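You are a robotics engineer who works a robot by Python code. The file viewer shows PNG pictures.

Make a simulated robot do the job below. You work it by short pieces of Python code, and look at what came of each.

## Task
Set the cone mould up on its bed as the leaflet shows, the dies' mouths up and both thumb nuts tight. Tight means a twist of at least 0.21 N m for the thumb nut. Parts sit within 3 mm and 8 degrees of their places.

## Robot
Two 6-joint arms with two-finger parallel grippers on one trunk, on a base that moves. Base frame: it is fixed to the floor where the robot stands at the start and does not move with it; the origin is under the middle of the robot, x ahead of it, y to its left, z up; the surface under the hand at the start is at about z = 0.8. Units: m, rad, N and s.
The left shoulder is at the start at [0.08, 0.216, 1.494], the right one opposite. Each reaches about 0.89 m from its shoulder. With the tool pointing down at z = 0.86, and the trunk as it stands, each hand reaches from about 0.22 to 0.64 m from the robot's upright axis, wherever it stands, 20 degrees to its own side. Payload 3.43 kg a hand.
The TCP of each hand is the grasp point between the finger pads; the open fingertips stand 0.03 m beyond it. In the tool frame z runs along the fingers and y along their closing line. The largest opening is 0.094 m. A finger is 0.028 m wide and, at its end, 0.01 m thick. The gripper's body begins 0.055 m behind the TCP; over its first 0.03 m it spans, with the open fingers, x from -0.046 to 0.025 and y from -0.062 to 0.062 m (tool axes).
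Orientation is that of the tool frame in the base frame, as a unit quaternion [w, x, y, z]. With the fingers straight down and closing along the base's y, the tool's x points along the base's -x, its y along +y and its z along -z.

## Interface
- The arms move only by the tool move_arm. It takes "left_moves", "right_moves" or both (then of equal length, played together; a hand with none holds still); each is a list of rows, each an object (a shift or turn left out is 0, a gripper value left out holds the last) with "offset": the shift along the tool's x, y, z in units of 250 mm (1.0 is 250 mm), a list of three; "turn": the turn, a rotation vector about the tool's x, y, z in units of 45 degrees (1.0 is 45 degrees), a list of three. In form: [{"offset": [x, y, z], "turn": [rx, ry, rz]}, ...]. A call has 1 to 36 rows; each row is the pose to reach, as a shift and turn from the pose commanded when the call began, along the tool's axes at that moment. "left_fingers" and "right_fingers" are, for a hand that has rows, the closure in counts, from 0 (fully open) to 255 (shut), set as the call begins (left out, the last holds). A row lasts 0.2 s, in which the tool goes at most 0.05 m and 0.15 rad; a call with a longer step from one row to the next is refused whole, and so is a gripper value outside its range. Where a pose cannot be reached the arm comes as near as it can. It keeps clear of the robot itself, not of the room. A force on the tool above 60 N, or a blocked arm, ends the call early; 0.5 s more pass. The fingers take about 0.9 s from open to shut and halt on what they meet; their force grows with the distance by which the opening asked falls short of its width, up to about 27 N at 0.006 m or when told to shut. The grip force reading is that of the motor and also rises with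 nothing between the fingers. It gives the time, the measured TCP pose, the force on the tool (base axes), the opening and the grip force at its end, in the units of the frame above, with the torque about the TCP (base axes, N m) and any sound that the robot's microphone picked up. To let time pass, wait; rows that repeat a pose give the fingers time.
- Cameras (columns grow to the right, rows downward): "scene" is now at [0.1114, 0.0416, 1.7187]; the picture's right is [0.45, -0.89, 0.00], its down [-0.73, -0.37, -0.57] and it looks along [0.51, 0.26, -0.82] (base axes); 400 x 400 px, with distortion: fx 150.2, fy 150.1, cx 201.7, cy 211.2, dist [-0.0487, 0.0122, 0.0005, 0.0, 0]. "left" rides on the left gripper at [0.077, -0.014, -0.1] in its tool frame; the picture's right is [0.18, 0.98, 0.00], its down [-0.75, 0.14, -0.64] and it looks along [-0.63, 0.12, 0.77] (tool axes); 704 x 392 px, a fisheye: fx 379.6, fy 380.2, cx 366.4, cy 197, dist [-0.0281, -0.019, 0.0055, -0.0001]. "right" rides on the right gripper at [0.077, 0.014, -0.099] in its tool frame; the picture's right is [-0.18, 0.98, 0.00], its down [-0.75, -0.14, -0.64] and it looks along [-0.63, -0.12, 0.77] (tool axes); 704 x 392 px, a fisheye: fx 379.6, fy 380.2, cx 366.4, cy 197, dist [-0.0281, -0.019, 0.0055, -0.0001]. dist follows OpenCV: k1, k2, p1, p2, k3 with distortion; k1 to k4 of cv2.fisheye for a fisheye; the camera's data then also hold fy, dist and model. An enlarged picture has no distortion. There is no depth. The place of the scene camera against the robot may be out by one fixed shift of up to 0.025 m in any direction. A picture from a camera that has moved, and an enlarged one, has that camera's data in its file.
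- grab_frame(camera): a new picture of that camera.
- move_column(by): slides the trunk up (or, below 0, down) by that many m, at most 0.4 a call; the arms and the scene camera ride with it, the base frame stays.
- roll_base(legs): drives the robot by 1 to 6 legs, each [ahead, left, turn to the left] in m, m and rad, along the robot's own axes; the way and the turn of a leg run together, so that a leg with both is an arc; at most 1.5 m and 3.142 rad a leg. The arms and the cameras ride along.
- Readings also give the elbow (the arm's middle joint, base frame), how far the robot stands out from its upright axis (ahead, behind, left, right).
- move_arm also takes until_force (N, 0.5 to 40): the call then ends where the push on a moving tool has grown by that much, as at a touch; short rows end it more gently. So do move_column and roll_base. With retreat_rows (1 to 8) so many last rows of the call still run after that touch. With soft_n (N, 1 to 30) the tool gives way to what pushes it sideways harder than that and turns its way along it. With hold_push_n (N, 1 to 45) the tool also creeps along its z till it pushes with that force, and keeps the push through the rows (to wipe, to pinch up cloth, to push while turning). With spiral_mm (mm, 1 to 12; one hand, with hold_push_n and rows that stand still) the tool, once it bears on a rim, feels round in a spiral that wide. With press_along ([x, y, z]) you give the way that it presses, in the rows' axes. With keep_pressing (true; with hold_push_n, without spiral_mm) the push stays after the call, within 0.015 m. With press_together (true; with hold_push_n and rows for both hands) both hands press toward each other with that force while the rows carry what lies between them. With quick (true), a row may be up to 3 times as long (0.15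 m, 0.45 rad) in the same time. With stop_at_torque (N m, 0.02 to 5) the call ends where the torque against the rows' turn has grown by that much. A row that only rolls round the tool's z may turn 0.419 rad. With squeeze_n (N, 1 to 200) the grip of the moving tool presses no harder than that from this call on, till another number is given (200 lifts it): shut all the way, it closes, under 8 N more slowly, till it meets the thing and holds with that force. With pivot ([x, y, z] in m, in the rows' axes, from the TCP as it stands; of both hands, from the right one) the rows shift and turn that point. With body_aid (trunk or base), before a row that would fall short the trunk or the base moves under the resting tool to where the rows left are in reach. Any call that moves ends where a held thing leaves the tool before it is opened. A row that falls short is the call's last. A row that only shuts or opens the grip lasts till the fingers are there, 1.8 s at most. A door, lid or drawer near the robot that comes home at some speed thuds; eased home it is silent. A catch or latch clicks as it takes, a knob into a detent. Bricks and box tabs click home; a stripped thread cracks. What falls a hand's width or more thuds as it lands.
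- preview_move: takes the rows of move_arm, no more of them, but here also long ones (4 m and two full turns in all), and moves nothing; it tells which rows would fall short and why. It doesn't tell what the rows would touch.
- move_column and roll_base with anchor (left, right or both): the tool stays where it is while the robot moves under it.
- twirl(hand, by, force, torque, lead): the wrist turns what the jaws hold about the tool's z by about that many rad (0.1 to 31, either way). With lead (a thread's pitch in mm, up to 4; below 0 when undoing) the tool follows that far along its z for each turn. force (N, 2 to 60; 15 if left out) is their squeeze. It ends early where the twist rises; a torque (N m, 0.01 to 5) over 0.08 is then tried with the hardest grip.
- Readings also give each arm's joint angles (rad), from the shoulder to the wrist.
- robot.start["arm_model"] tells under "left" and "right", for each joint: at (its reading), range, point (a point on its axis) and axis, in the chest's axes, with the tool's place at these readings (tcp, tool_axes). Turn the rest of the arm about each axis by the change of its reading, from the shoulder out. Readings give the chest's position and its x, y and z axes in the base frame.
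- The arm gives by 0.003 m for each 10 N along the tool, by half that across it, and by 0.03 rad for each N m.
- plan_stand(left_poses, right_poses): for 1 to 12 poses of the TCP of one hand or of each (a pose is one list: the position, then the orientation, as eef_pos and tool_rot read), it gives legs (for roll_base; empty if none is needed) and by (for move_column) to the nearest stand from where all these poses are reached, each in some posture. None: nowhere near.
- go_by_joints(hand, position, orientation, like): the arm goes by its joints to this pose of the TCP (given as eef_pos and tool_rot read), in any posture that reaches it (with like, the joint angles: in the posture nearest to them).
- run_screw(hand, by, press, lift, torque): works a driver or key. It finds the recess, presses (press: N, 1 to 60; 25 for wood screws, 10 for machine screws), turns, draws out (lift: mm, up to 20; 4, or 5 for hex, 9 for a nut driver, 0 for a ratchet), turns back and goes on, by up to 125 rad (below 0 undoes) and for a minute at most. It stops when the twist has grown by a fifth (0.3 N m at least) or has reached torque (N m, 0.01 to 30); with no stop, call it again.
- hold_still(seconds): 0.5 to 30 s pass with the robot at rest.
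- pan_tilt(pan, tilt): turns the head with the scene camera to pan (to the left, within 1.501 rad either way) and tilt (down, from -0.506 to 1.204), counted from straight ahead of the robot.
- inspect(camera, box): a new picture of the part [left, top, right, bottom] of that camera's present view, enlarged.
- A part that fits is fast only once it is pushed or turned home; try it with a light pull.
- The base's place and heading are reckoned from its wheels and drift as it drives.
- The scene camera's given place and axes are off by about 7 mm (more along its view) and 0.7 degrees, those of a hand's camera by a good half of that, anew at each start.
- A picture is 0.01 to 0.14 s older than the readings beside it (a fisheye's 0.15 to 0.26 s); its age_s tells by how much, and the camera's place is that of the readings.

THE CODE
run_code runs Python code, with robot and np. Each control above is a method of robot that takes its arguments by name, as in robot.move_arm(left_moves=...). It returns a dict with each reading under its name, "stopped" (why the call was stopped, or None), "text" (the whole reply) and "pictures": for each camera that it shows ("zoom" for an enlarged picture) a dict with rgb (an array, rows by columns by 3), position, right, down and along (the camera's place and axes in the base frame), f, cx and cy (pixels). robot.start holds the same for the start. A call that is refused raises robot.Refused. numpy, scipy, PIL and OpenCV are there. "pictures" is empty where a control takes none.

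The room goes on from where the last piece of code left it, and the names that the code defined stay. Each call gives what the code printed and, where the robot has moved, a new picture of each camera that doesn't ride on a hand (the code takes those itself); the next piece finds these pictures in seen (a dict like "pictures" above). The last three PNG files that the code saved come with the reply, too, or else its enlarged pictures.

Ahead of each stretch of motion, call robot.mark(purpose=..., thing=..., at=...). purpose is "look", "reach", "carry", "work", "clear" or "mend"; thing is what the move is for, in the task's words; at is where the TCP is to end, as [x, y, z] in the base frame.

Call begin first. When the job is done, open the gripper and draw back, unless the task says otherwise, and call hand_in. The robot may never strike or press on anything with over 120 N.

Request:
begin()

```text
The code runs in /workdir/runs/start0.
t: 0.0
left_eef_pos: [0.4641, 0.4628, 1.0507]
left_tool_rot: [0.0, 0.0, 1.0, 0.0]
left_contact_force: [0.1, 0.3, 0.2]
left_torque: [-0.02, 0.0, 0.02]
left_opening: 0.0938
left_grip_force: 0.1
left_joint angles: [0.571, 0.326, 0.0, 1.655, 0.0, -1.981, -0.571]
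left_elbow: [0.2049, 0.2967, 1.1634]
right_eef_pos: [0.499, -0.0191, 1.0507]
right_tool_rot: [0.0, 0.0, 1.0, 0.001]
right_contact_force: [0.6, -0.5, 0.1]
right_torque: [-0.01, -0.01, 0.0]
right_opening: 0.0942
right_grip_force: 0.1
right_joint angles: [-0.438, 0.34, 0.0, 1.634, 0.0, -1.974, 0.438]
right_elbow: [0.221, -0.1496, 1.1654]
trunk travel left (down, up): [-0.826, 0.014]
robot x, y, heading: [0.0009, 0.0011, -0.005]
stands out: [0.551, 0.332, 0.525, 0.308]
chest position: [0.0002, -0.0001, 1.4937]
chest axes: [[1.0, 0.0, -0.0002], [0.0, 1.0, -0.0001], [0.0002, 0.0001, 1.0]]
head pan, tilt: [0.473, 0.962]
at 0 s; pictures: scene
```

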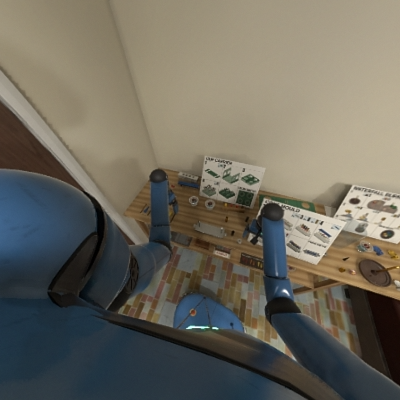

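```python
from PIL import Image
import json
def sv(p,name):
    Image.fromarray(p['rgb']).save(name)
print(robot.start.keys())
r=robot.inspect(camera='scene',box=[180,150,400,320]); print(r['text'])
sv(r['pictures']['zoom'],'z1.png'); print(r['pictures']['zoom']['rgb'].shape)
r=robot.grab_frame(camera='left'); sv(r['pictures']['left'],'l.png')
r=robot.grab_frame(camera='right'); sv(r['pictures']['right'],'r.png')
print({k:v for k,v in r['pictures']['right'].items() if k!='rgb'})
print(robot.start['arm_model'])
```

```text
dict_keys(['stopped', 'text', 't', 'left_eef_pos', 'left_tool_rot', 'left_contact_force', 'left_torque', 'left_opening', 'left_grip_force', 'left_joint angles', 'left_elbow', 'right_eef_pos', 'right_tool_rot', 'right_contact_force', 'right_torque', 'right_opening', 'right_grip_force', 'right_joint angles', 'right_elbow', 'trunk travel left (down, up)', 'robot x, y, heading', 'stands out', 'chest position', 'chest axes', 'head pan, tilt', 'pictures', 'arm_model'])
1.73 times; it has an f, cx and cy of its own
(400, 400, 3)
{'position': array([ 0.4214, -0.0049,  1.1497]), 'right': array([1.838e-01, 9.830e-01, 2.000e-04]), 'down': array([ 0.7537, -0.141 ,  0.6419]), 'along': array([ 0.6311, -0.1178, -0.7667]), 'f': 379.6, 'cx': 366.4, 'cy': 197.0, 'fy': 380.2, 'dist': array([-0.0281, -0.019 ,  0.0055, -0.0001]), 'model': 'fisheye', 'age_s': 0.221}
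{'left': {'at': [0.57002, 0.3269, 0.0, 1.65457, 0.0, -1.98147, -0.57002], 'range': [[-1.8675, 1.8675], [-1.15192, 2.16421], [0.0, 0.0], [0.03491, 2.56563], [-2.86234, 2.86234], [-2.00713, 2.00713], [-3.00197, 3.00197]], 'point': [[0.0796, 0.2155, 0.1021], [0.0797, 0.2155, 0.0002], [0.1091, 0.2343, -0.1027], [0.2072, 0.2973, -0.3311], [0.2981, 0.3555, -0.3244], [0.4648, 0.4624, -0.2381], [0.4648, 0.4624, -0.3081]], 'axis': [[-0.0002, -0.0001, 1.0], [0.5397, -0.8418, 0.0], [0.0, 0.0, 0.0], [0.5397, -0.8418, 0.0], [-0.7717, -0.4948, -0.3995], [0.5397, -0.8418, 0.0], [-0.0002, -0.0001, 1.0]], 'slides': [False, False, False, False, False, False, False], 'tcp': [0.4648, 0.4624, -0.4431], 'tool_axes': [[-1.0, 0.0, -0.0002], [0.0, 1.0, 0.0001], [0.0002, 0.0001, -1.0]]}, 'right': {'at': [-0.4379, 0.34069, 0.0, 1.6338, 0.0, -1.97467, 0.4379], 'range': [[-1.8675, 1.8675], [-1.15192, 2.16421], [0.0, 0.0], [0.03491, 2.56563], [-2.86234, 2.86234], [-2.00713, 2.00713], [-3.00197, 3.00197]], 'point': [[0.0796, -0.2158, 0.1021], [0.0797, -0.2158, 0.0002], [0.1126, -0.2004, -0.1023], [0.221, -0.1496, -0.329], [0.3188, -0.1038, -0.3231], [0.4986, -0.0196, -0.2382], [0.4987, -0.0196, -0.3082]], 'axis': [[0.0002, 0.0001, -1.0], [0.424, -0.9056, 0.0], [0.0, 0.0, 0.0], [0.424, -0.9056, 0.0], [0.8327, 0.3899, 0.3931], [0.424, -0.9057, 0.0001], [0.0002, 0.0, -1.0]], 'slides': [False, False, False, False, False, False, False], 'tcp': [0.4987, -0.0196, -0.4432], 'tool_axes': [[-1.0, 0.0, -0.0002], [0.0, 1.0, 0.0], [0.0002, 0.0, -1.0]]}}
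at 0 s; pictures: z1.png, l.png, r.png
```

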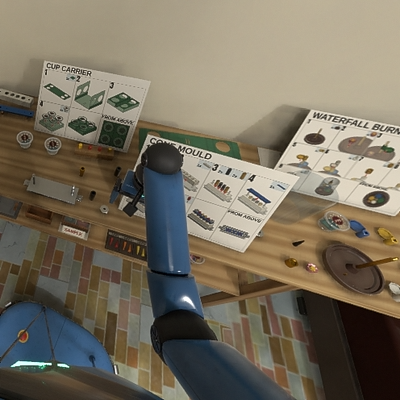

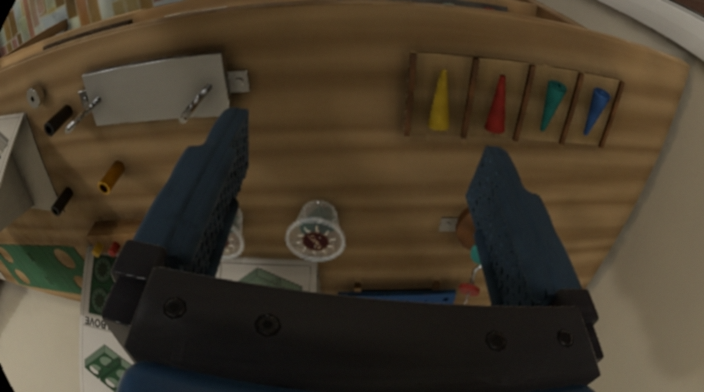

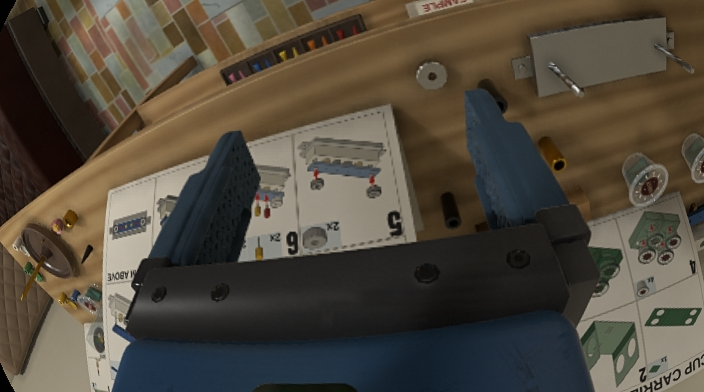

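```python
def zoom(cam,box,name,up=2):
    r=robot.inspect(camera=cam,box=box); p=r['pictures']['zoom']
    im=Image.fromarray(p['rgb']); im=im.resize((im.width*up,im.height*up),Image.LANCZOS); im.save(name); print(r['text'],p['rgb'].shape)
    return p
a=zoom('scene',[275,190,350,265],'z1.png')
b=zoom('scene',[180,190,260,270],'z2.png')
c=zoom('scene',[125,160,215,250],'z3.png')
```

```text
4.98 times; it has an f, cx and cy of its own (400, 400, 3)
4.93 times; it has an f, cx and cy of its own (400, 400, 3)
4.37 times; it has an f, cx and cy of its own (400, 400, 3)
at 0 s; pictures: z1.png, z2.png, z3.png
```

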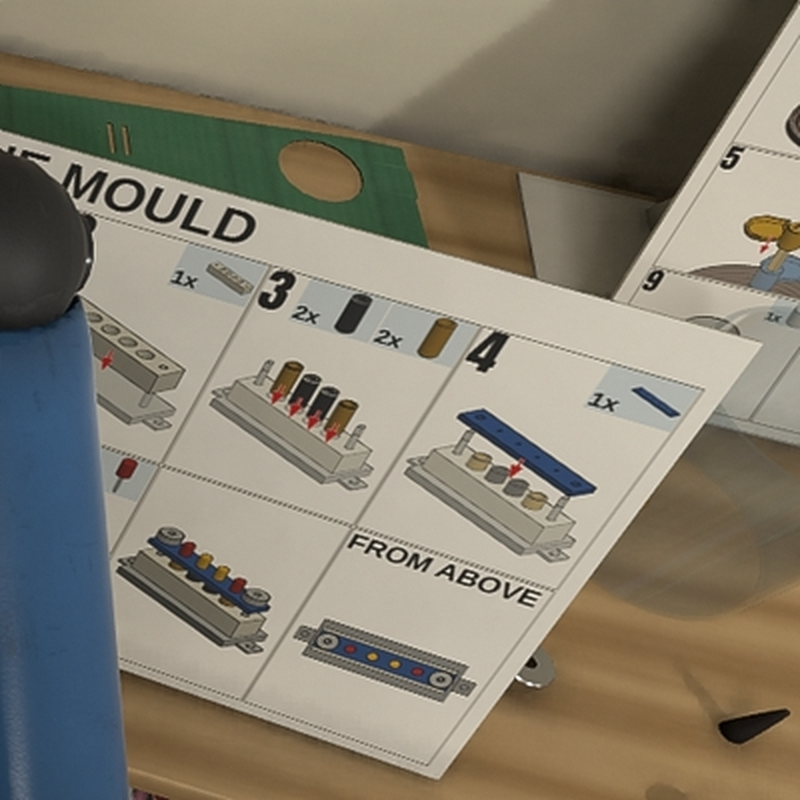

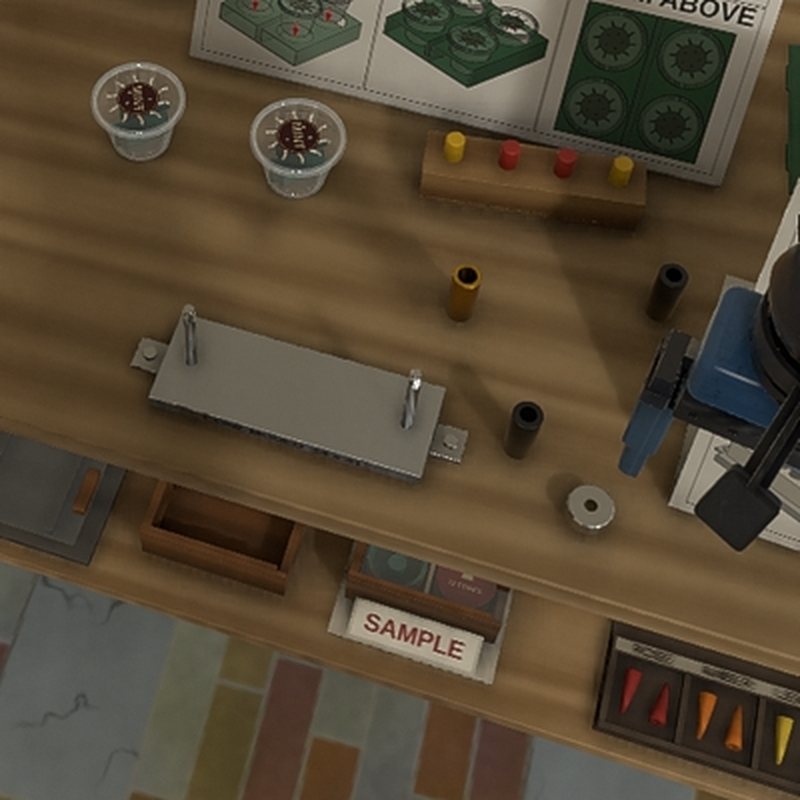

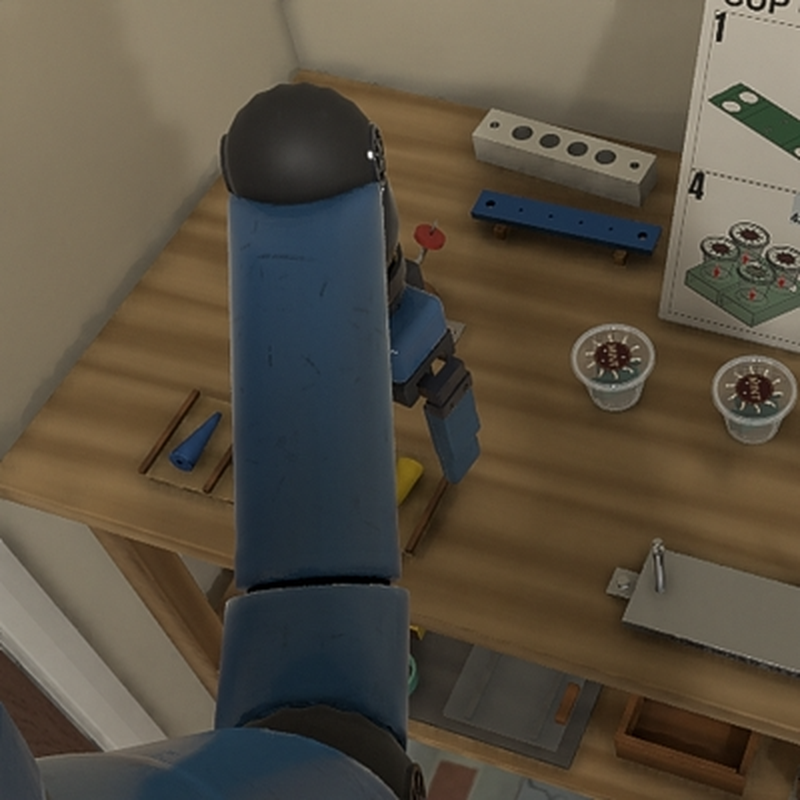

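```python
a=zoom('right',[230,90,430,270],'z1.png',1)
b=zoom('right',[400,0,704,250],'z2.png',1)
c=zoom('scene',[320,205,400,295],'z3.png')
```

```text
3.29 times; it has an f, cx and cy of its own (704, 704, 3)
1.20 times; it has an f, cx and cy of its own (704, 704, 3)
4.23 times; it has an f, cx and cy of its own (400, 400, 3)
at 0 s; pictures: z1.png, z2.png, z3.png
```

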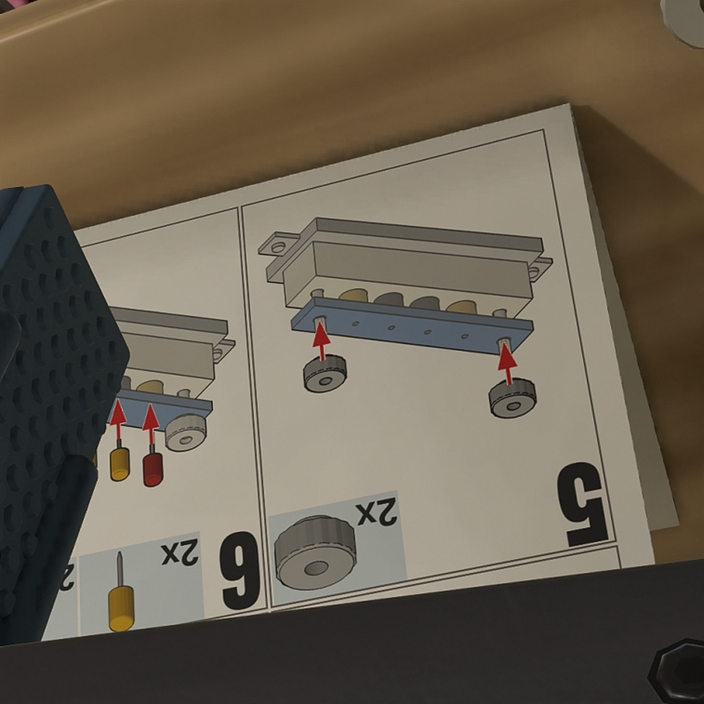

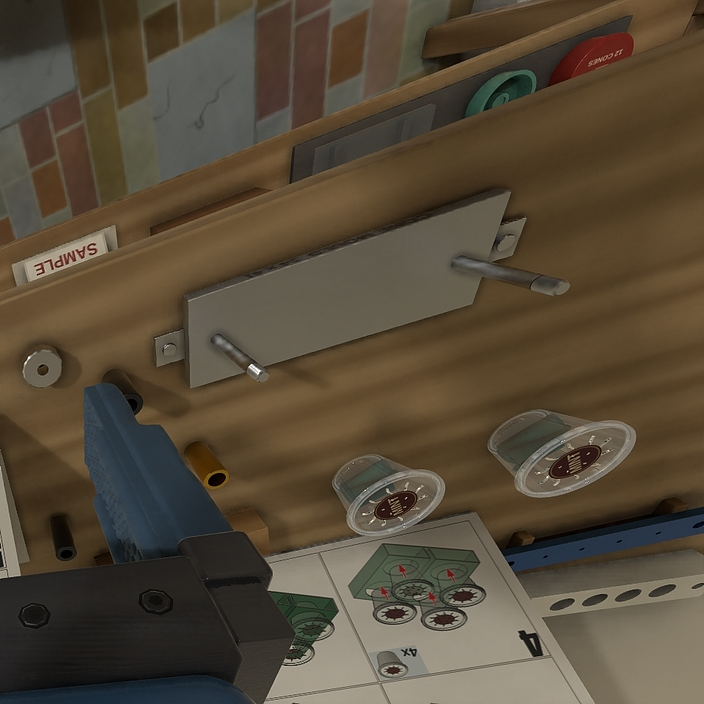

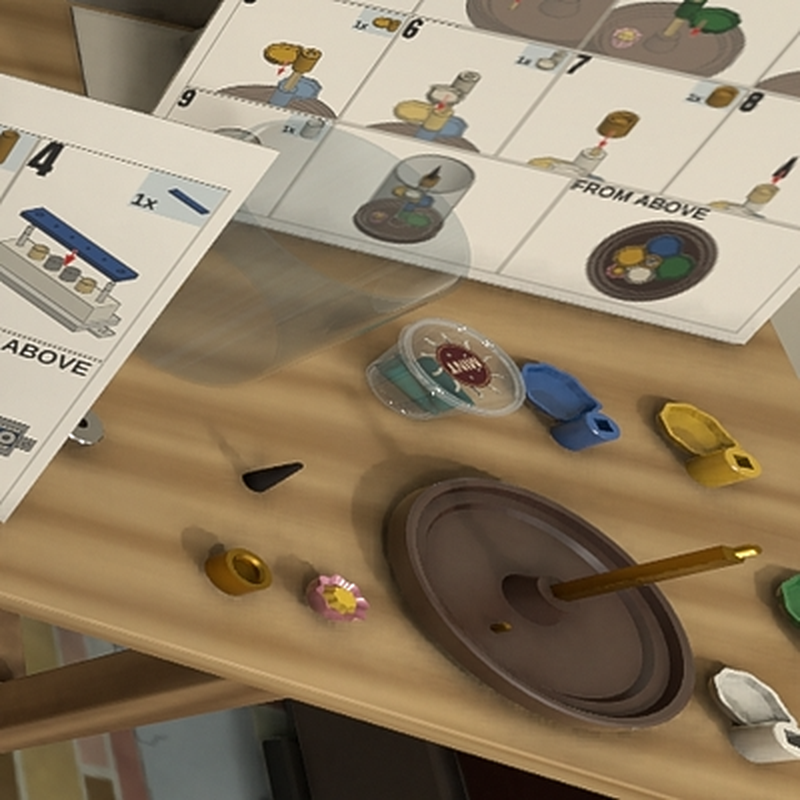

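```python
a=zoom('left',[380,150,620,330],'z1.png',1)
b=zoom('left',[0,20,280,300],'z2.png',1)
c=zoom('scene',[305,230,355,280],'z3.png')
```

```text
2.25 times; it has an f, cx and cy of its own (704, 704, 3)
0.71 times; it has an f, cx and cy of its own (704, 704, 3)
7.33 times; it has an f, cx and cy of its own (400, 400, 3)
at 0 s; pictures: z1.png, z2.png, z3.png
```

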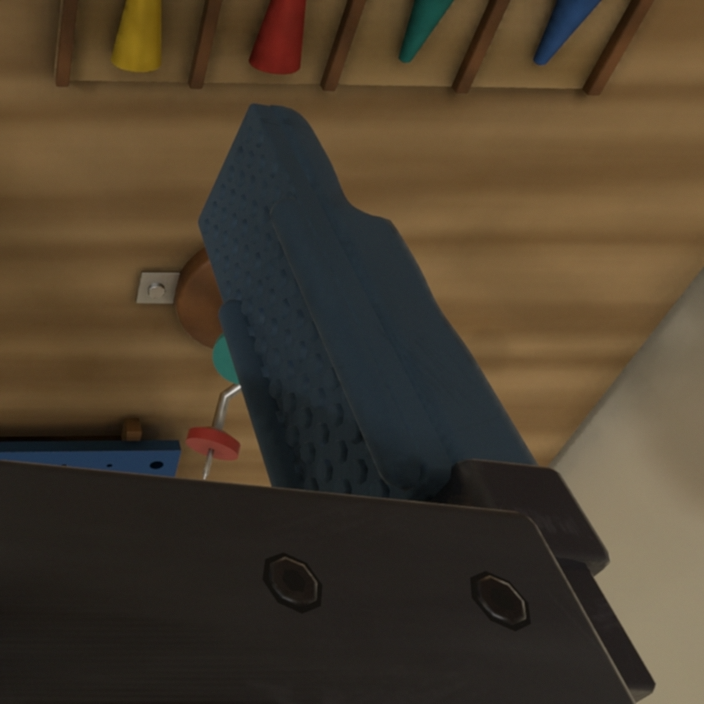

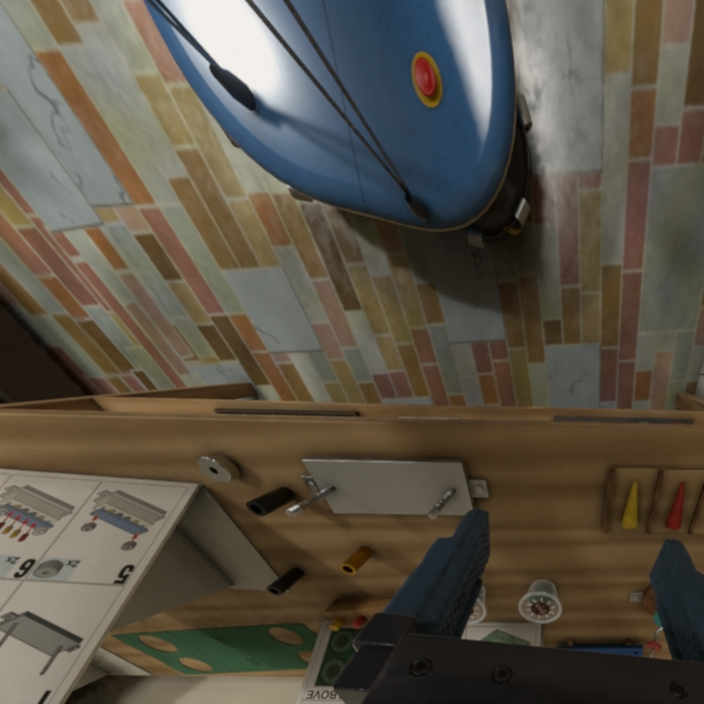

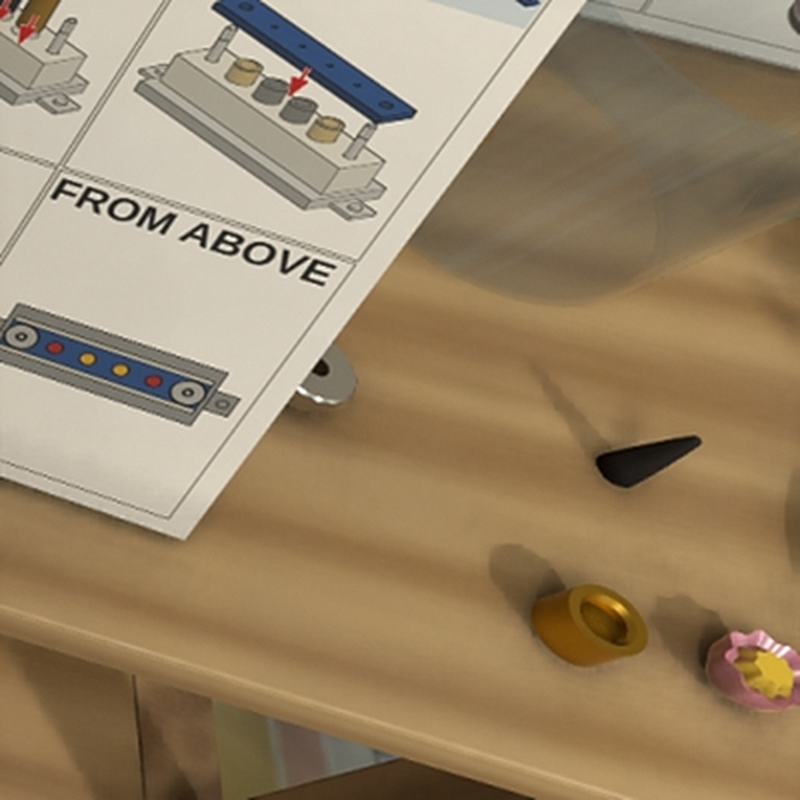

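```python
import cv2
from scipy.spatial.transform import Rotation as Rot
np.set_printoptions(precision=4,suppress=True)
def ray(p,u,v):
    f=p['f']; fy=p.get('fy',f)
    K=np.array([[f,0,p['cx']],[0,fy,p['cy']],[0,0,1.]])
    pt=np.array([[[u,v]]],float)
    if p.get('model')=='fisheye':
        x,y=cv2.fisheye.undistortPoints(pt,K,np.array(p['dist'],float))[0,0]
    elif p.get('dist') is not None:
        x,y=cv2.undistortPoints(pt,K,np.array(p['dist'],float))[0,0]
    else:
        x,y=(u-p['cx'])/f,(v-p['cy'])/fy
    d=np.array(p['right'])*x+np.array(p['down'])*y+np.array(p['along'])
    return np.array(p['position'],float),d/np.linalg.norm(d)
def onz(p,u,v,z):
    o,d=ray(p,u,v); return o+d*(z-o[2])/d[2]
def proj(p,X):
    X=np.atleast_2d(X)-np.array(p['position'])
    c=np.stack([X@np.array(p['right']),X@np.array(p['down']),X@np.array(p['along'])],1)
    f=p['f']; fy=p.get('fy',f)
    K=np.array([[f,0,p['cx']],[0,fy,p['cy']],[0,0,1.]])
    if p.get('model')=='fisheye':
        return cv2.fisheye.projectPoints(c[None],np.zeros(3),np.zeros(3),K,np.array(p['dist'],float))[0][0]
    d=p.get('dist'); d=np.zeros(5) if d is None else np.array(d,float)
    return cv2.projectPoints(c,np.zeros(3),np.zeros(3),K,d)[0][:,0]
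def tri(obs):
    A=np.zeros((3,3));b=np.zeros(3);R=[]
    for p,u,v in obs:
        o,d=ray(p,u,v); M=np.eye(3)-np.outer(d,d);A+=M;b+=M@o;R.append((o,M))
    X=np.linalg.solve(A,b)
    return X,[round(float(np.linalg.norm(M@(X-o))),4) for o,M in R]
S0=robot.start['pictures']['scene']
print({k:v for k,v in S0.items() if k!='rgb'})
sA=zoom('scene',[180,190,260,270],'z1.png')
rA=zoom('right',[490,0,704,130],'z2.png',1)
lA=zoom('left',[40,30,260,160],'z3.png',1)
for p in (sA,rA,lA): print({k:v for k,v in p.items() if k!='rgb'})
L0=robot.grab_frame(camera='left')['pictures']['left'];R0=robot.grab_frame(camera='right')['pictures']['right']
```

```text
{'position': array([0.1114, 0.0416, 1.7187]), 'right': array([ 0.4549, -0.8905,  0.    ]), 'down': array([-0.7302, -0.3731, -0.5723]), 'along': array([ 0.5097,  0.2604, -0.82  ]), 'f': 150.2, 'cx': 201.7, 'cy': 211.2, 'fy': 150.1, 'dist': array([-0.0487,  0.0122,  0.0005,  0.    ,  0.    ]), 'model': 'radial', 'age_s': 0.045}
4.93 times; it has an f, cx and cy of its own (400, 400, 3)
1.44 times; it has an f, cx and cy of its own (704, 704, 3)
1.65 times; it has an f, cx and cy of its own (704, 704, 3)
{'position': array([0.1114, 0.0416, 1.7187]), 'right': array([ 0.4549, -0.8905,  0.    ]), 'down': array([-0.7302, -0.3731, -0.5723]), 'along': array([ 0.5097,  0.2604, -0.82  ]), 'f': 741.0, 'cx': 108.1, 'cy': 105.7, 'age_s': 0.045}
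{'position': array([ 0.4214, -0.0049,  1.1497]), 'right': array([0.1838, 0.983 , 0.0002]), 'down': array([ 0.7537, -0.141 ,  0.6419]), 'along': array([ 0.6311, -0.1178, -0.7667]), 'f': 546.0, 'cx': -187.5, 'cy': 662.1, 'age_s': 0.221}
{'position': array([0.3894, 0.4483, 1.1508]), 'right': array([-0.1827,  0.9832,  0.001 ]), 'down': array([0.7538, 0.1394, 0.6422]), 'along': array([ 0.6312,  0.1182, -0.7665]), 'f': 626.8, 'cx': 885.3, 'cy': 609.5, 'age_s': 0.23}
at 0 s; pictures: z1.png, z2.png, z3.png
```

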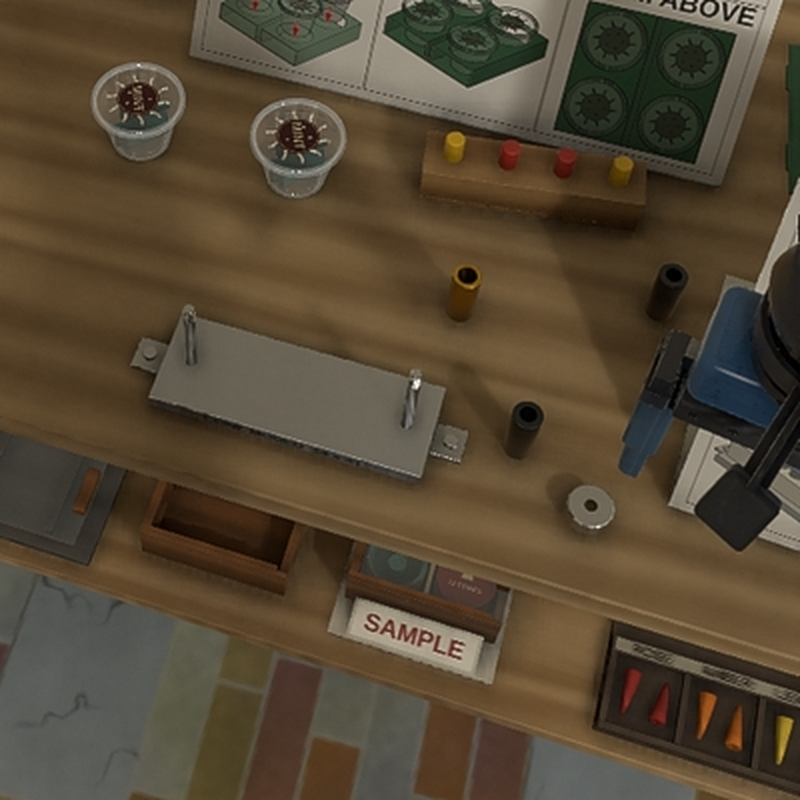

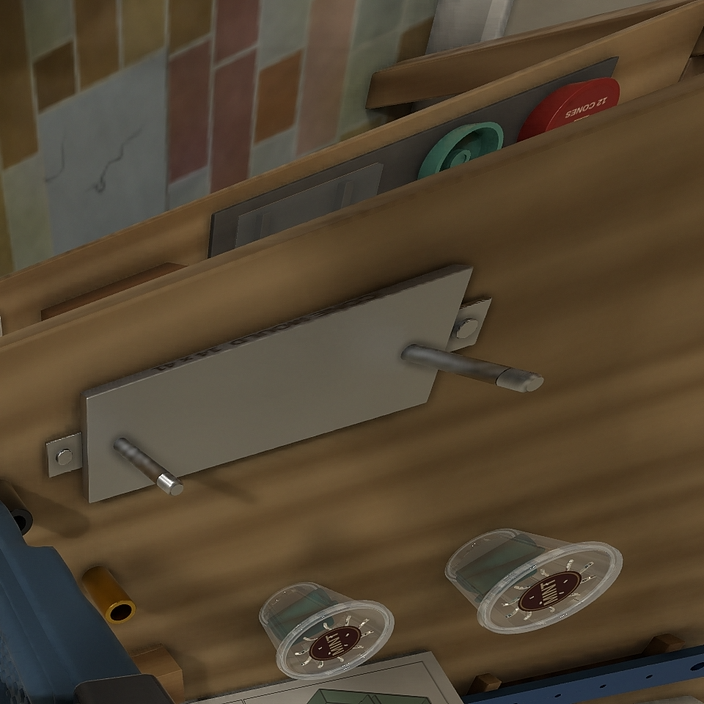

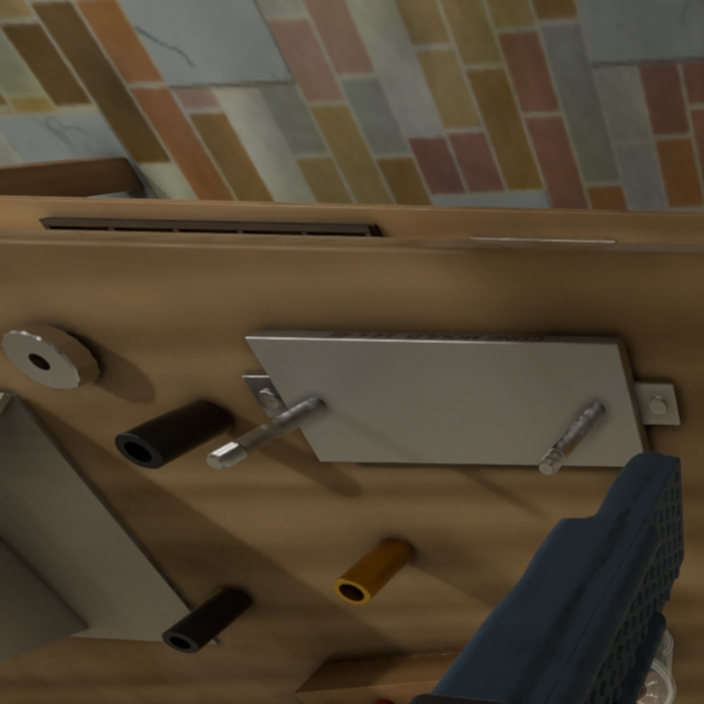

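```python
def s2(u,v): return (u+0.5)/2-0.5,(v+0.5)/2-0.5
F={
'studR_top':((415,374),(176,488),(216,460)),
'studL_top':((188,310),(535,382),(548,467)),
'studR_base':((409,424),(122,445),(317,405)),
'studL_base':((192,361),(410,353),(597,409)),
'screwR':((451,440),(65,457),(267,398)),
'screwL':((149,352),(468,328),(657,406)),
'bed_nearR':((422,472),(86,396),(247,337)),
'bed_farR':((445,387),(89,502),(321,461)),
'bed_nearL':((150,398),(473,267),(617,344)),
'brass_top':((466,275),(121,611),(351,591)),
}
for k,(s,r_,l) in F.items():
    X,e=tri([(rA,*r_),(lA,*l)])
    X2,e2=tri([(sA,*s2(*s)),(rA,*r_),(lA,*l)])
    print(k,X,e,X2,e2, onz(sA,*s2(*s),X[2])-X)
for k,s,l in [('blk1',(527,414),(138,450)),('blk2',(672,275),(181,641)),('nut',(591,506),(40,360))]:
    print(k,tri([(sA,*s2(*s)),(lA,*l)]))
```

```text
studR_top [0.5745 0.1624 0.875 ] [0.0071, 0.0071] [0.578  0.1518 0.8729] [0.0144, 0.0137, 0.0084] [ 0.006  -0.0248  0.    ]
studL_top [0.5511 0.3151 0.874 ] [0.0064, 0.0064] [0.5543 0.3052 0.8721] [0.0144, 0.0118, 0.0097] [ 0.0059 -0.0244  0.    ]
studR_base [0.5747 0.1629 0.808 ] [0.007, 0.007] [0.5786 0.1512 0.8042] [0.0172, 0.0151, 0.009] [ 0.0055 -0.029   0.    ]
studL_base [0.5513 0.3142 0.8053] [0.0059, 0.0059] [0.5544 0.3045 0.8034] [0.0154, 0.0118, 0.0095] [ 0.0063 -0.0252  0.    ]
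screwR [0.5788 0.1316 0.8016] [0.0072, 0.0072] [0.5831 0.1204 0.7976] [0.0162, 0.0151, 0.0082] [ 0.0065 -0.0272  0.    ]
screwL [0.546  0.3456 0.799 ] [0.0062, 0.0062] [0.5492 0.3363 0.7976] [0.0152, 0.0115, 0.0097] [ 0.0072 -0.0243  0.    ]
bed_nearR [0.5428 0.1384 0.8052] [0.0075, 0.0075] [0.5473 0.1277 0.8026] [0.0161, 0.0152, 0.0079] [ 0.0098 -0.0258  0.    ]
bed_farR [0.6122 0.1499 0.8047] [0.008, 0.008] [0.6171 0.139  0.8008] [0.0162, 0.0154, 0.0087] [ 0.0074 -0.0268 -0.    ]
bed_nearL [0.5138 0.3275 0.8034] [0.0056, 0.0056] [0.5166 0.3176 0.8016] [0.0155, 0.0113, 0.0098] [ 0.0055 -0.0256  0.    ]
brass_top [0.6798 0.167  0.8409] [0.008, 0.008] [0.6859 0.1562 0.8372] [0.0165, 0.0157, 0.0085] [ 0.0088 -0.027   0.    ]
blk1 (array([0.6185, 0.0649, 0.8222]), [0.0023, 0.0023])
blk2 (array([0.7741, 0.0119, 0.8215]), [0.0047, 0.0047])
nut (array([0.5911, 0.0033, 0.7894]), [0.002, 0.002])
at 0 s; pictures: none, as the robot has not moved
```

```python
def zq(cam,box):
    return robot.inspect(camera=cam,box=[int(round(b)) for b in box])['pictures']['zoom']
def topmap(pics,xr,yr,z,res=0.0015,name='map.png',grid=0.1):
    xs=np.arange(xr[1],xr[0],-res); ys=np.arange(yr[1],yr[0],-res)
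    Y,X=np.meshgrid(ys,xs); P=np.stack([X,Y,np.full_like(X,z)],-1).reshape(-1,3)
    out=np.zeros(X.shape+(3,),np.uint8)
    for p in pics:
        c=P-p['position']; d=c@p['along']
        u=(c@p['right'])/d*p['f']+p['cx']; v=(c@p['down'])/d*p['f']+p['cy']
        u=u.reshape(X.shape).astype(np.float32);v=v.reshape(X.shape).astype(np.float32)
        h,w=p['rgb'].shape[:2]
        m=(u>=0)&(u<w-1)&(v>=0)&(v<h-1)&(d.reshape(X.shape)>0)
        im=cv2.remap(p['rgb'],u,v,cv2.INTER_LINEAR); out[m]=im[m]
    out=np.ascontiguousarray(out)
    if grid:
      for x in np.arange(np.ceil(xr[0]/grid)*grid,xr[1],grid):
        r=int(round((xr[1]-x)/res)); cv2.line(out,(0,r),(out.shape[1],r),(255,255,0),1); cv2.putText(out,'%.2f'%x,(0,r-2),0,0.4,(255,255,0))
      for y in np.arange(np.ceil(yr[0]/grid)*grid,yr[1],grid):
        c=int(round((yr[1]-y)/res)); cv2.line(out,(c,0),(c,out.shape[0]),(255,255,0),1); cv2.putText(out,'%.2f'%y,(c+2,12),0,0.4,(255,255,0))
    Image.fromarray(out).save(name); return out
tiles=[zq('scene',[x,y,x+90,y+90]) for x,y in [(120,150),(190,160),(250,175),(310,190),(310,230),(250,220),(180,200)]]
m=topmap(tiles,(0.25,1.25),(-1.0,1.0),0.8)
```

```text
at 0 s; pictures: map.png
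```

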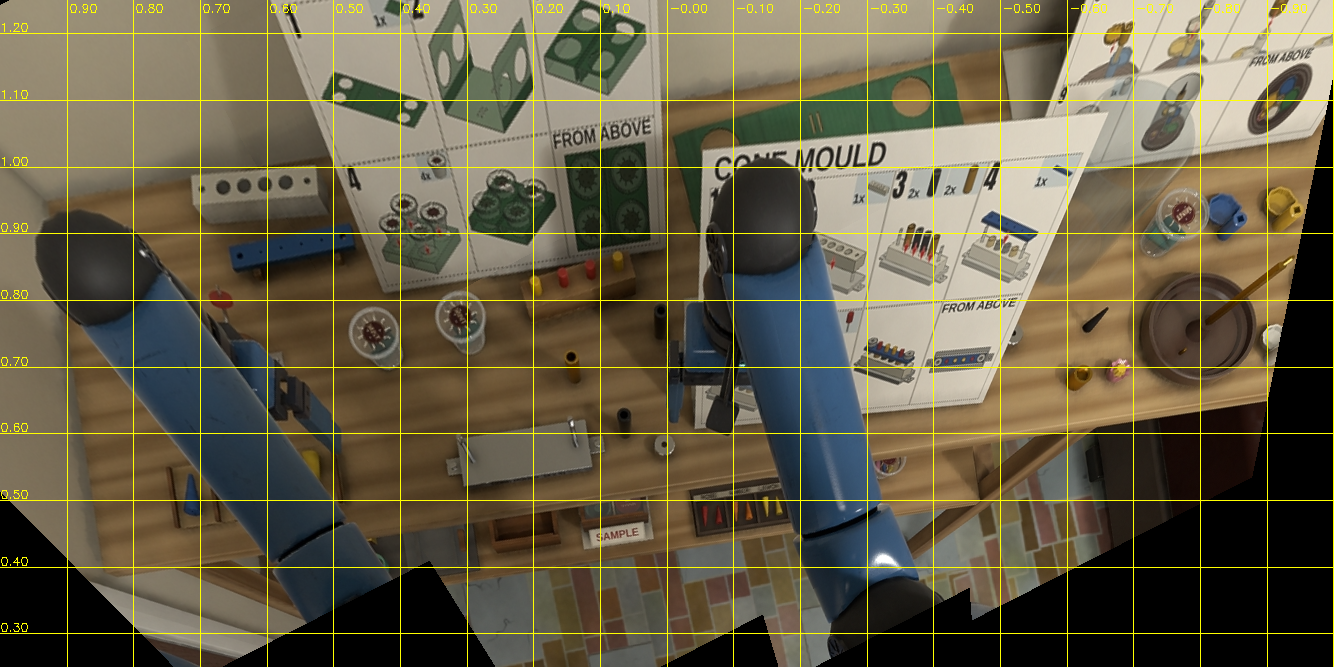

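```python
a=zoom('left',[0,190,110,320],'z1.png',1)
b=zoom('right',[0,170,150,392],'z2.png',1)
c=zoom('left',[0,100,100,240],'z3.png',1)
```

```text
2.03 times; it has an f, cx and cy of its own (704, 704, 3)
0.82 times; it has an f, cx and cy of its own (704, 704, 3)
2.31 times; it has an f, cx and cy of its own (704, 704, 3)
at 0 s; pictures: z1.png, z2.png, z3.png
```

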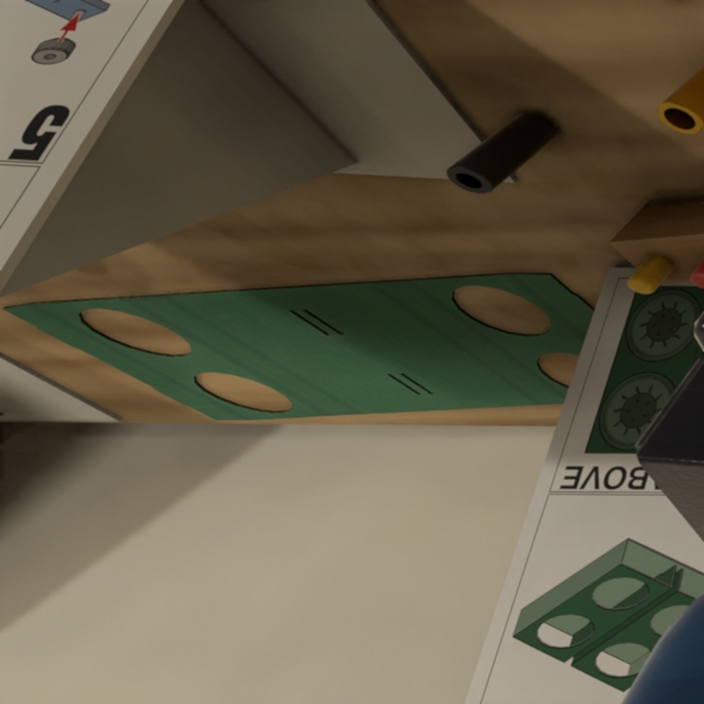

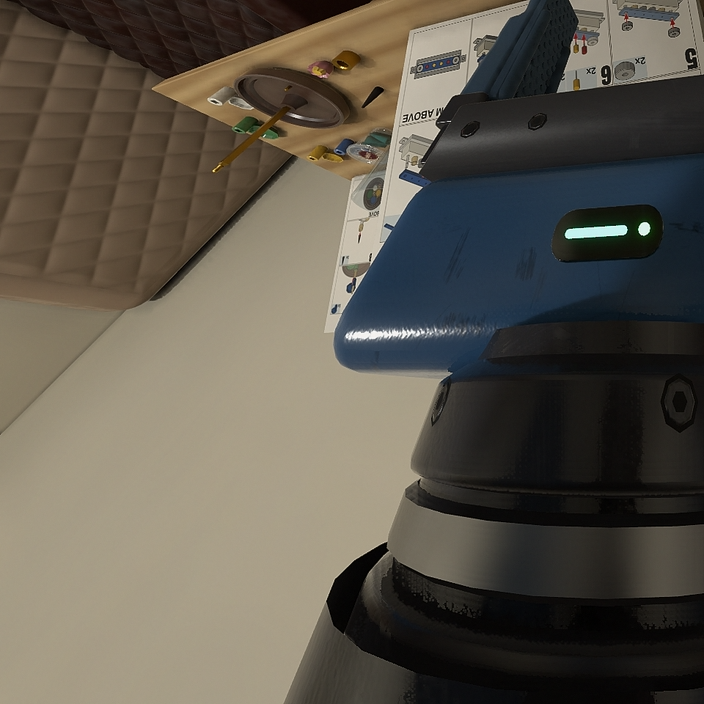

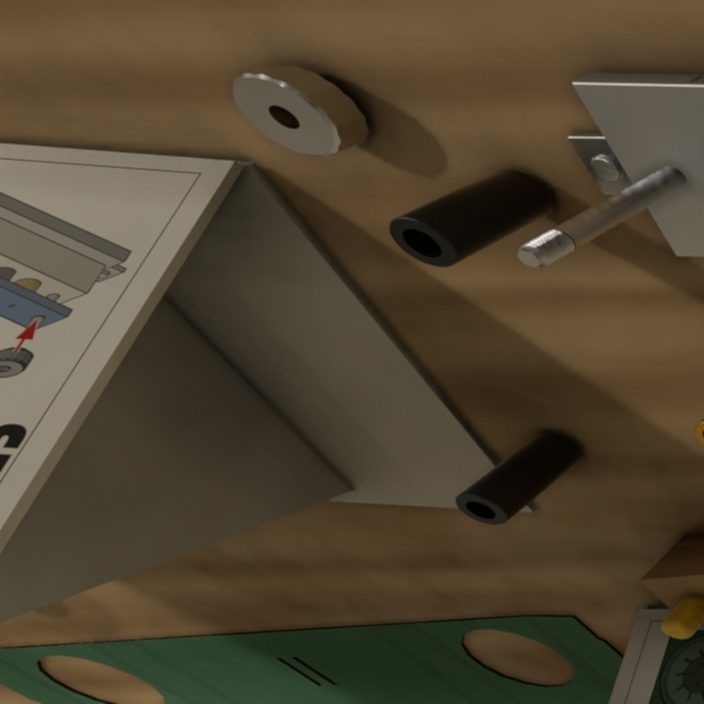

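```python
sB=zoom('scene',[150,230,270,350],'z1.png')
lB=zoom('left',[0,20,280,300],'z2.png',1)
sC=zoom('scene',[168,160,212,204],'z3.png')
```

```text
3.19 times; it has an f, cx and cy of its own (400, 400, 3)
0.71 times; it has an f, cx and cy of its own (704, 704, 3)
9.01 times; it has an f, cx and cy of its own (400, 400, 3)
at 0 s; pictures: z1.png, z2.png, z3.png
```

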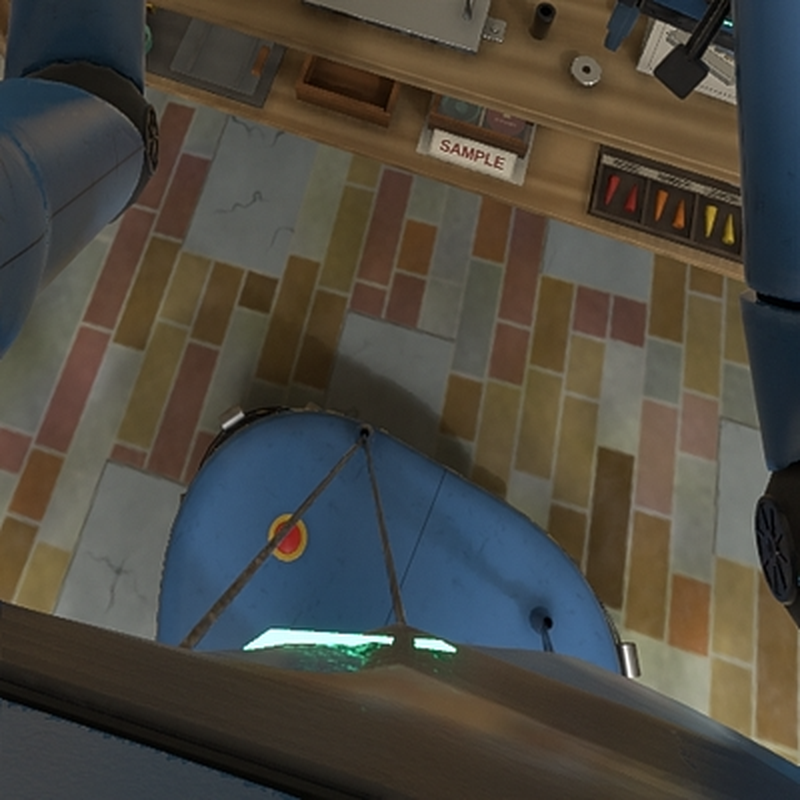

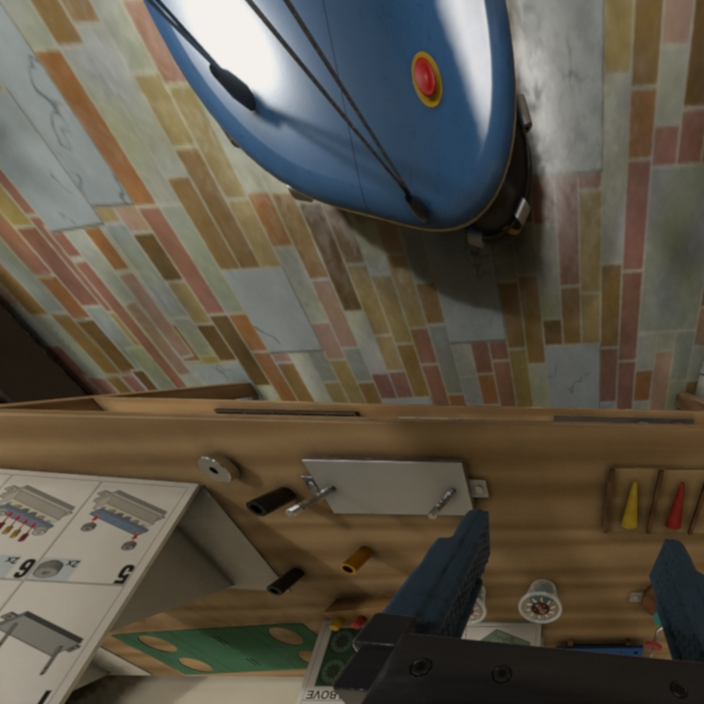

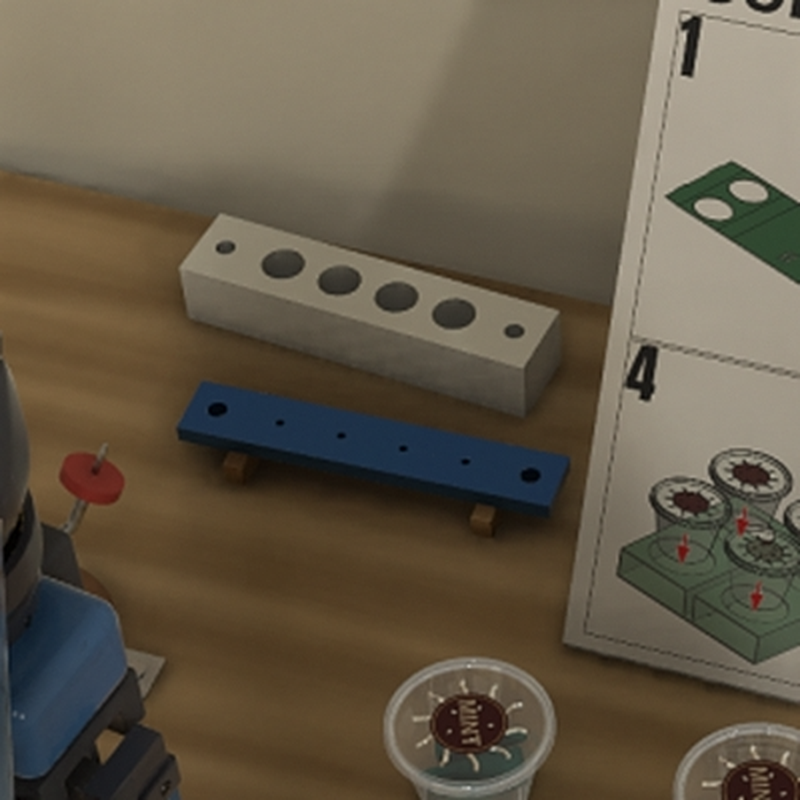

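```python
print('button',tri([(sB,*s2(288,538)),(lB,426,77)]))
print('anchor',tri([(sB,*s2(366,432)),(lB,417,208)]))
print('anchor2',tri([(sB,*s2(541,618)),(lB,240,95)]))
for z in (0.1,0.2,0.3):
    print(z,[onz(sB,*s2(*uv),z) for uv in [(315,408),(450,468),(232,415),(630,660),(560,540)]])
    print('   ',[onz(lB,*uv,z) for uv in [(478,243),(365,215),(525,212),(300,195)]])
print('sample label',tri([(sA,*s2(414,636)),(R0,452,2)]))
for z in (0.5,0.6,0.65):print('shelf edge',z,[onz(sB,*s2(*uv),z) for uv in [(170,100),(600,232)]],[onz(lB,*uv,z) for uv in [(300,399),(600,409)]])
print('table edge',[onz(lA,*uv,0.795) for uv in [(100,243),(600,249)]],[onz(rA,*uv,0.795) for uv in [(20,338),(690,83)]])
for z in (0.825,0.835):
  print('block',z,[onz(sC,*s2(*uv),z) for uv in [(225,247),(514,331),(180,267),(220,213),(560,313),(526,367)]])
print('block foot',[onz(sC,*s2(*uv),0.795) for uv in [(188,318),(524,416)]])
for z in (0.81,0.82):
  print('plate',z,[onz(sC,*s2(*uv),z) for uv in [(218,409),(531,475),(178,429),(202,381),(570,456),(550,506)]])
print('wall',[onz(sC,*s2(*uv),0.795) for uv in [(0,172),(600,302)]])
print('cup leaflet corner',onz(sC,*s2(564,642),0.795))
print('left wall floor', [onz(S0,*uv,0) for uv in [(150,250),(128,300)]])
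```

```text
button (array([0.0812, 0.1169, 0.2257]), [0.0083, 0.0083])
anchor (array([0.2323, 0.0787, 0.2339]), [0.0076, 0.0076])
anchor2 (array([ 0.1566, -0.2045,  0.2333]), [0.002, 0.002])
0.1 [array([0.2436, 0.1591, 0.1   ]), array([ 0.265 , -0.0504,  0.1   ]), array([0.1795, 0.2645, 0.1   ]), array([ 0.1746, -0.3472,  0.1   ]), array([ 0.256, -0.221,  0.1  ])]
    [array([0.2301, 0.1692, 0.1   ]), array([ 0.2356, -0.0948,  0.1   ]), array([0.1611, 0.2818, 0.1   ]), array([ 0.2326, -0.2345,  0.1   ])]
0.2 [array([0.2354, 0.1519, 0.2   ]), array([ 0.2555, -0.0447,  0.2   ]), array([0.1753, 0.2508, 0.2   ]), array([ 0.1707, -0.3232,  0.2   ]), array([ 0.2471, -0.2048,  0.2   ])]
    [array([0.2453, 0.1958, 0.2   ]), array([ 0.2502, -0.0431,  0.2   ]), array([0.1828, 0.2976, 0.2   ]), array([ 0.2475, -0.1696,  0.2   ])]
0.3 [array([0.2273, 0.1446, 0.3   ]), array([ 0.246, -0.039,  0.3  ]), array([0.1711, 0.237 , 0.3   ]), array([ 0.1668, -0.2992,  0.3   ]), array([ 0.2381, -0.1886,  0.3   ])]
    [array([0.2605, 0.2223, 0.3   ]), array([0.2649, 0.0085, 0.3   ]), array([0.2045, 0.3135, 0.3   ]), array([ 0.2624, -0.1046,  0.3   ])]
sample label (array([0.5262, 0.0887, 0.6122]), [0.011, 0.011])
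shelf edge 0.5 [array([0.443 , 0.4739, 0.5   ]), array([ 0.5403, -0.0934,  0.5   ])] [array([ 0.5649, -0.0897,  0.5   ]), array([0.4705, 0.5135, 0.5   ])]
shelf edge 0.6 [array([0.4158, 0.4385, 0.6   ]), array([ 0.5051, -0.0824,  0.6   ])] [array([ 0.5379, -0.0071,  0.6   ]), array([0.4581, 0.5035, 0.6   ])]
shelf edge 0.65 [array([0.4022, 0.4207, 0.65  ]), array([ 0.4875, -0.0768,  0.65  ])] [array([0.5244, 0.0343, 0.65  ]), array([0.4518, 0.4985, 0.65  ])]
table edge [array([0.5199, 0.0764, 0.795 ]), array([0.4773, 0.3201, 0.795 ])] [array([0.4998, 0.1   , 0.795 ]), array([0.4526, 0.3901, 0.795 ])]
block 0.825 [array([0.9434, 0.6797, 0.825 ]), array([0.9555, 0.5258, 0.825 ]), array([0.9212, 0.6916, 0.825 ]), array([0.9635, 0.695 , 0.825 ]), array([0.9765, 0.512 , 0.825 ]), array([0.9365, 0.5091, 0.825 ])]
block 0.835 [array([0.9341, 0.6725, 0.835 ]), array([0.946 , 0.5203, 0.835 ]), array([0.9121, 0.6843, 0.835 ]), array([0.9539, 0.6877, 0.835 ]), array([0.9668, 0.5068, 0.835 ]), array([0.9273, 0.5039, 0.835 ])]
block foot [array([0.9187, 0.6899, 0.795 ]), array([0.9341, 0.5099, 0.795 ])]
plate 0.81 [array([0.859 , 0.6334, 0.81  ]), array([0.8883, 0.4812, 0.81  ]), array([0.8392, 0.6431, 0.81  ]), array([0.8716, 0.6502, 0.81  ]), array([0.9074, 0.4708, 0.81  ]), array([0.8749, 0.4642, 0.81  ])]
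plate 0.82 [array([0.8508, 0.6269, 0.82  ]), array([0.8798, 0.4764, 0.82  ]), array([0.8311, 0.6365, 0.82  ]), array([0.8632, 0.6435, 0.82  ]), array([0.8986, 0.466 , 0.82  ]), array([0.8665, 0.4595, 0.82  ])]
wall [array([0.9674, 0.8352, 0.795 ]), array([1.0216, 0.5138, 0.795 ])]
cup leaflet corner [0.8163 0.4264 0.795 ]
left wall floor [array([0.3978, 0.8792, 0.    ]), array([-0.1272,  0.7518,  0.    ])]
at 0 s; pictures: none, as the robot has not moved
```

```python
lC=zoom('left',[450,0,704,200],'z1.png',1)
sD=zoom('scene',[40,130,200,330],'z2.png')
rC=zoom('right',[0,0,260,220],'z3.png',1)
```

```text
1.32 times; it has an f, cx and cy of its own (704, 704, 3)
1.90 times; it has an f, cx and cy of its own (400, 400, 3)
0.83 times; it has an f, cx and cy of its own (704, 704, 3)
at 0 s; pictures: z1.png, z2.png, z3.png
```

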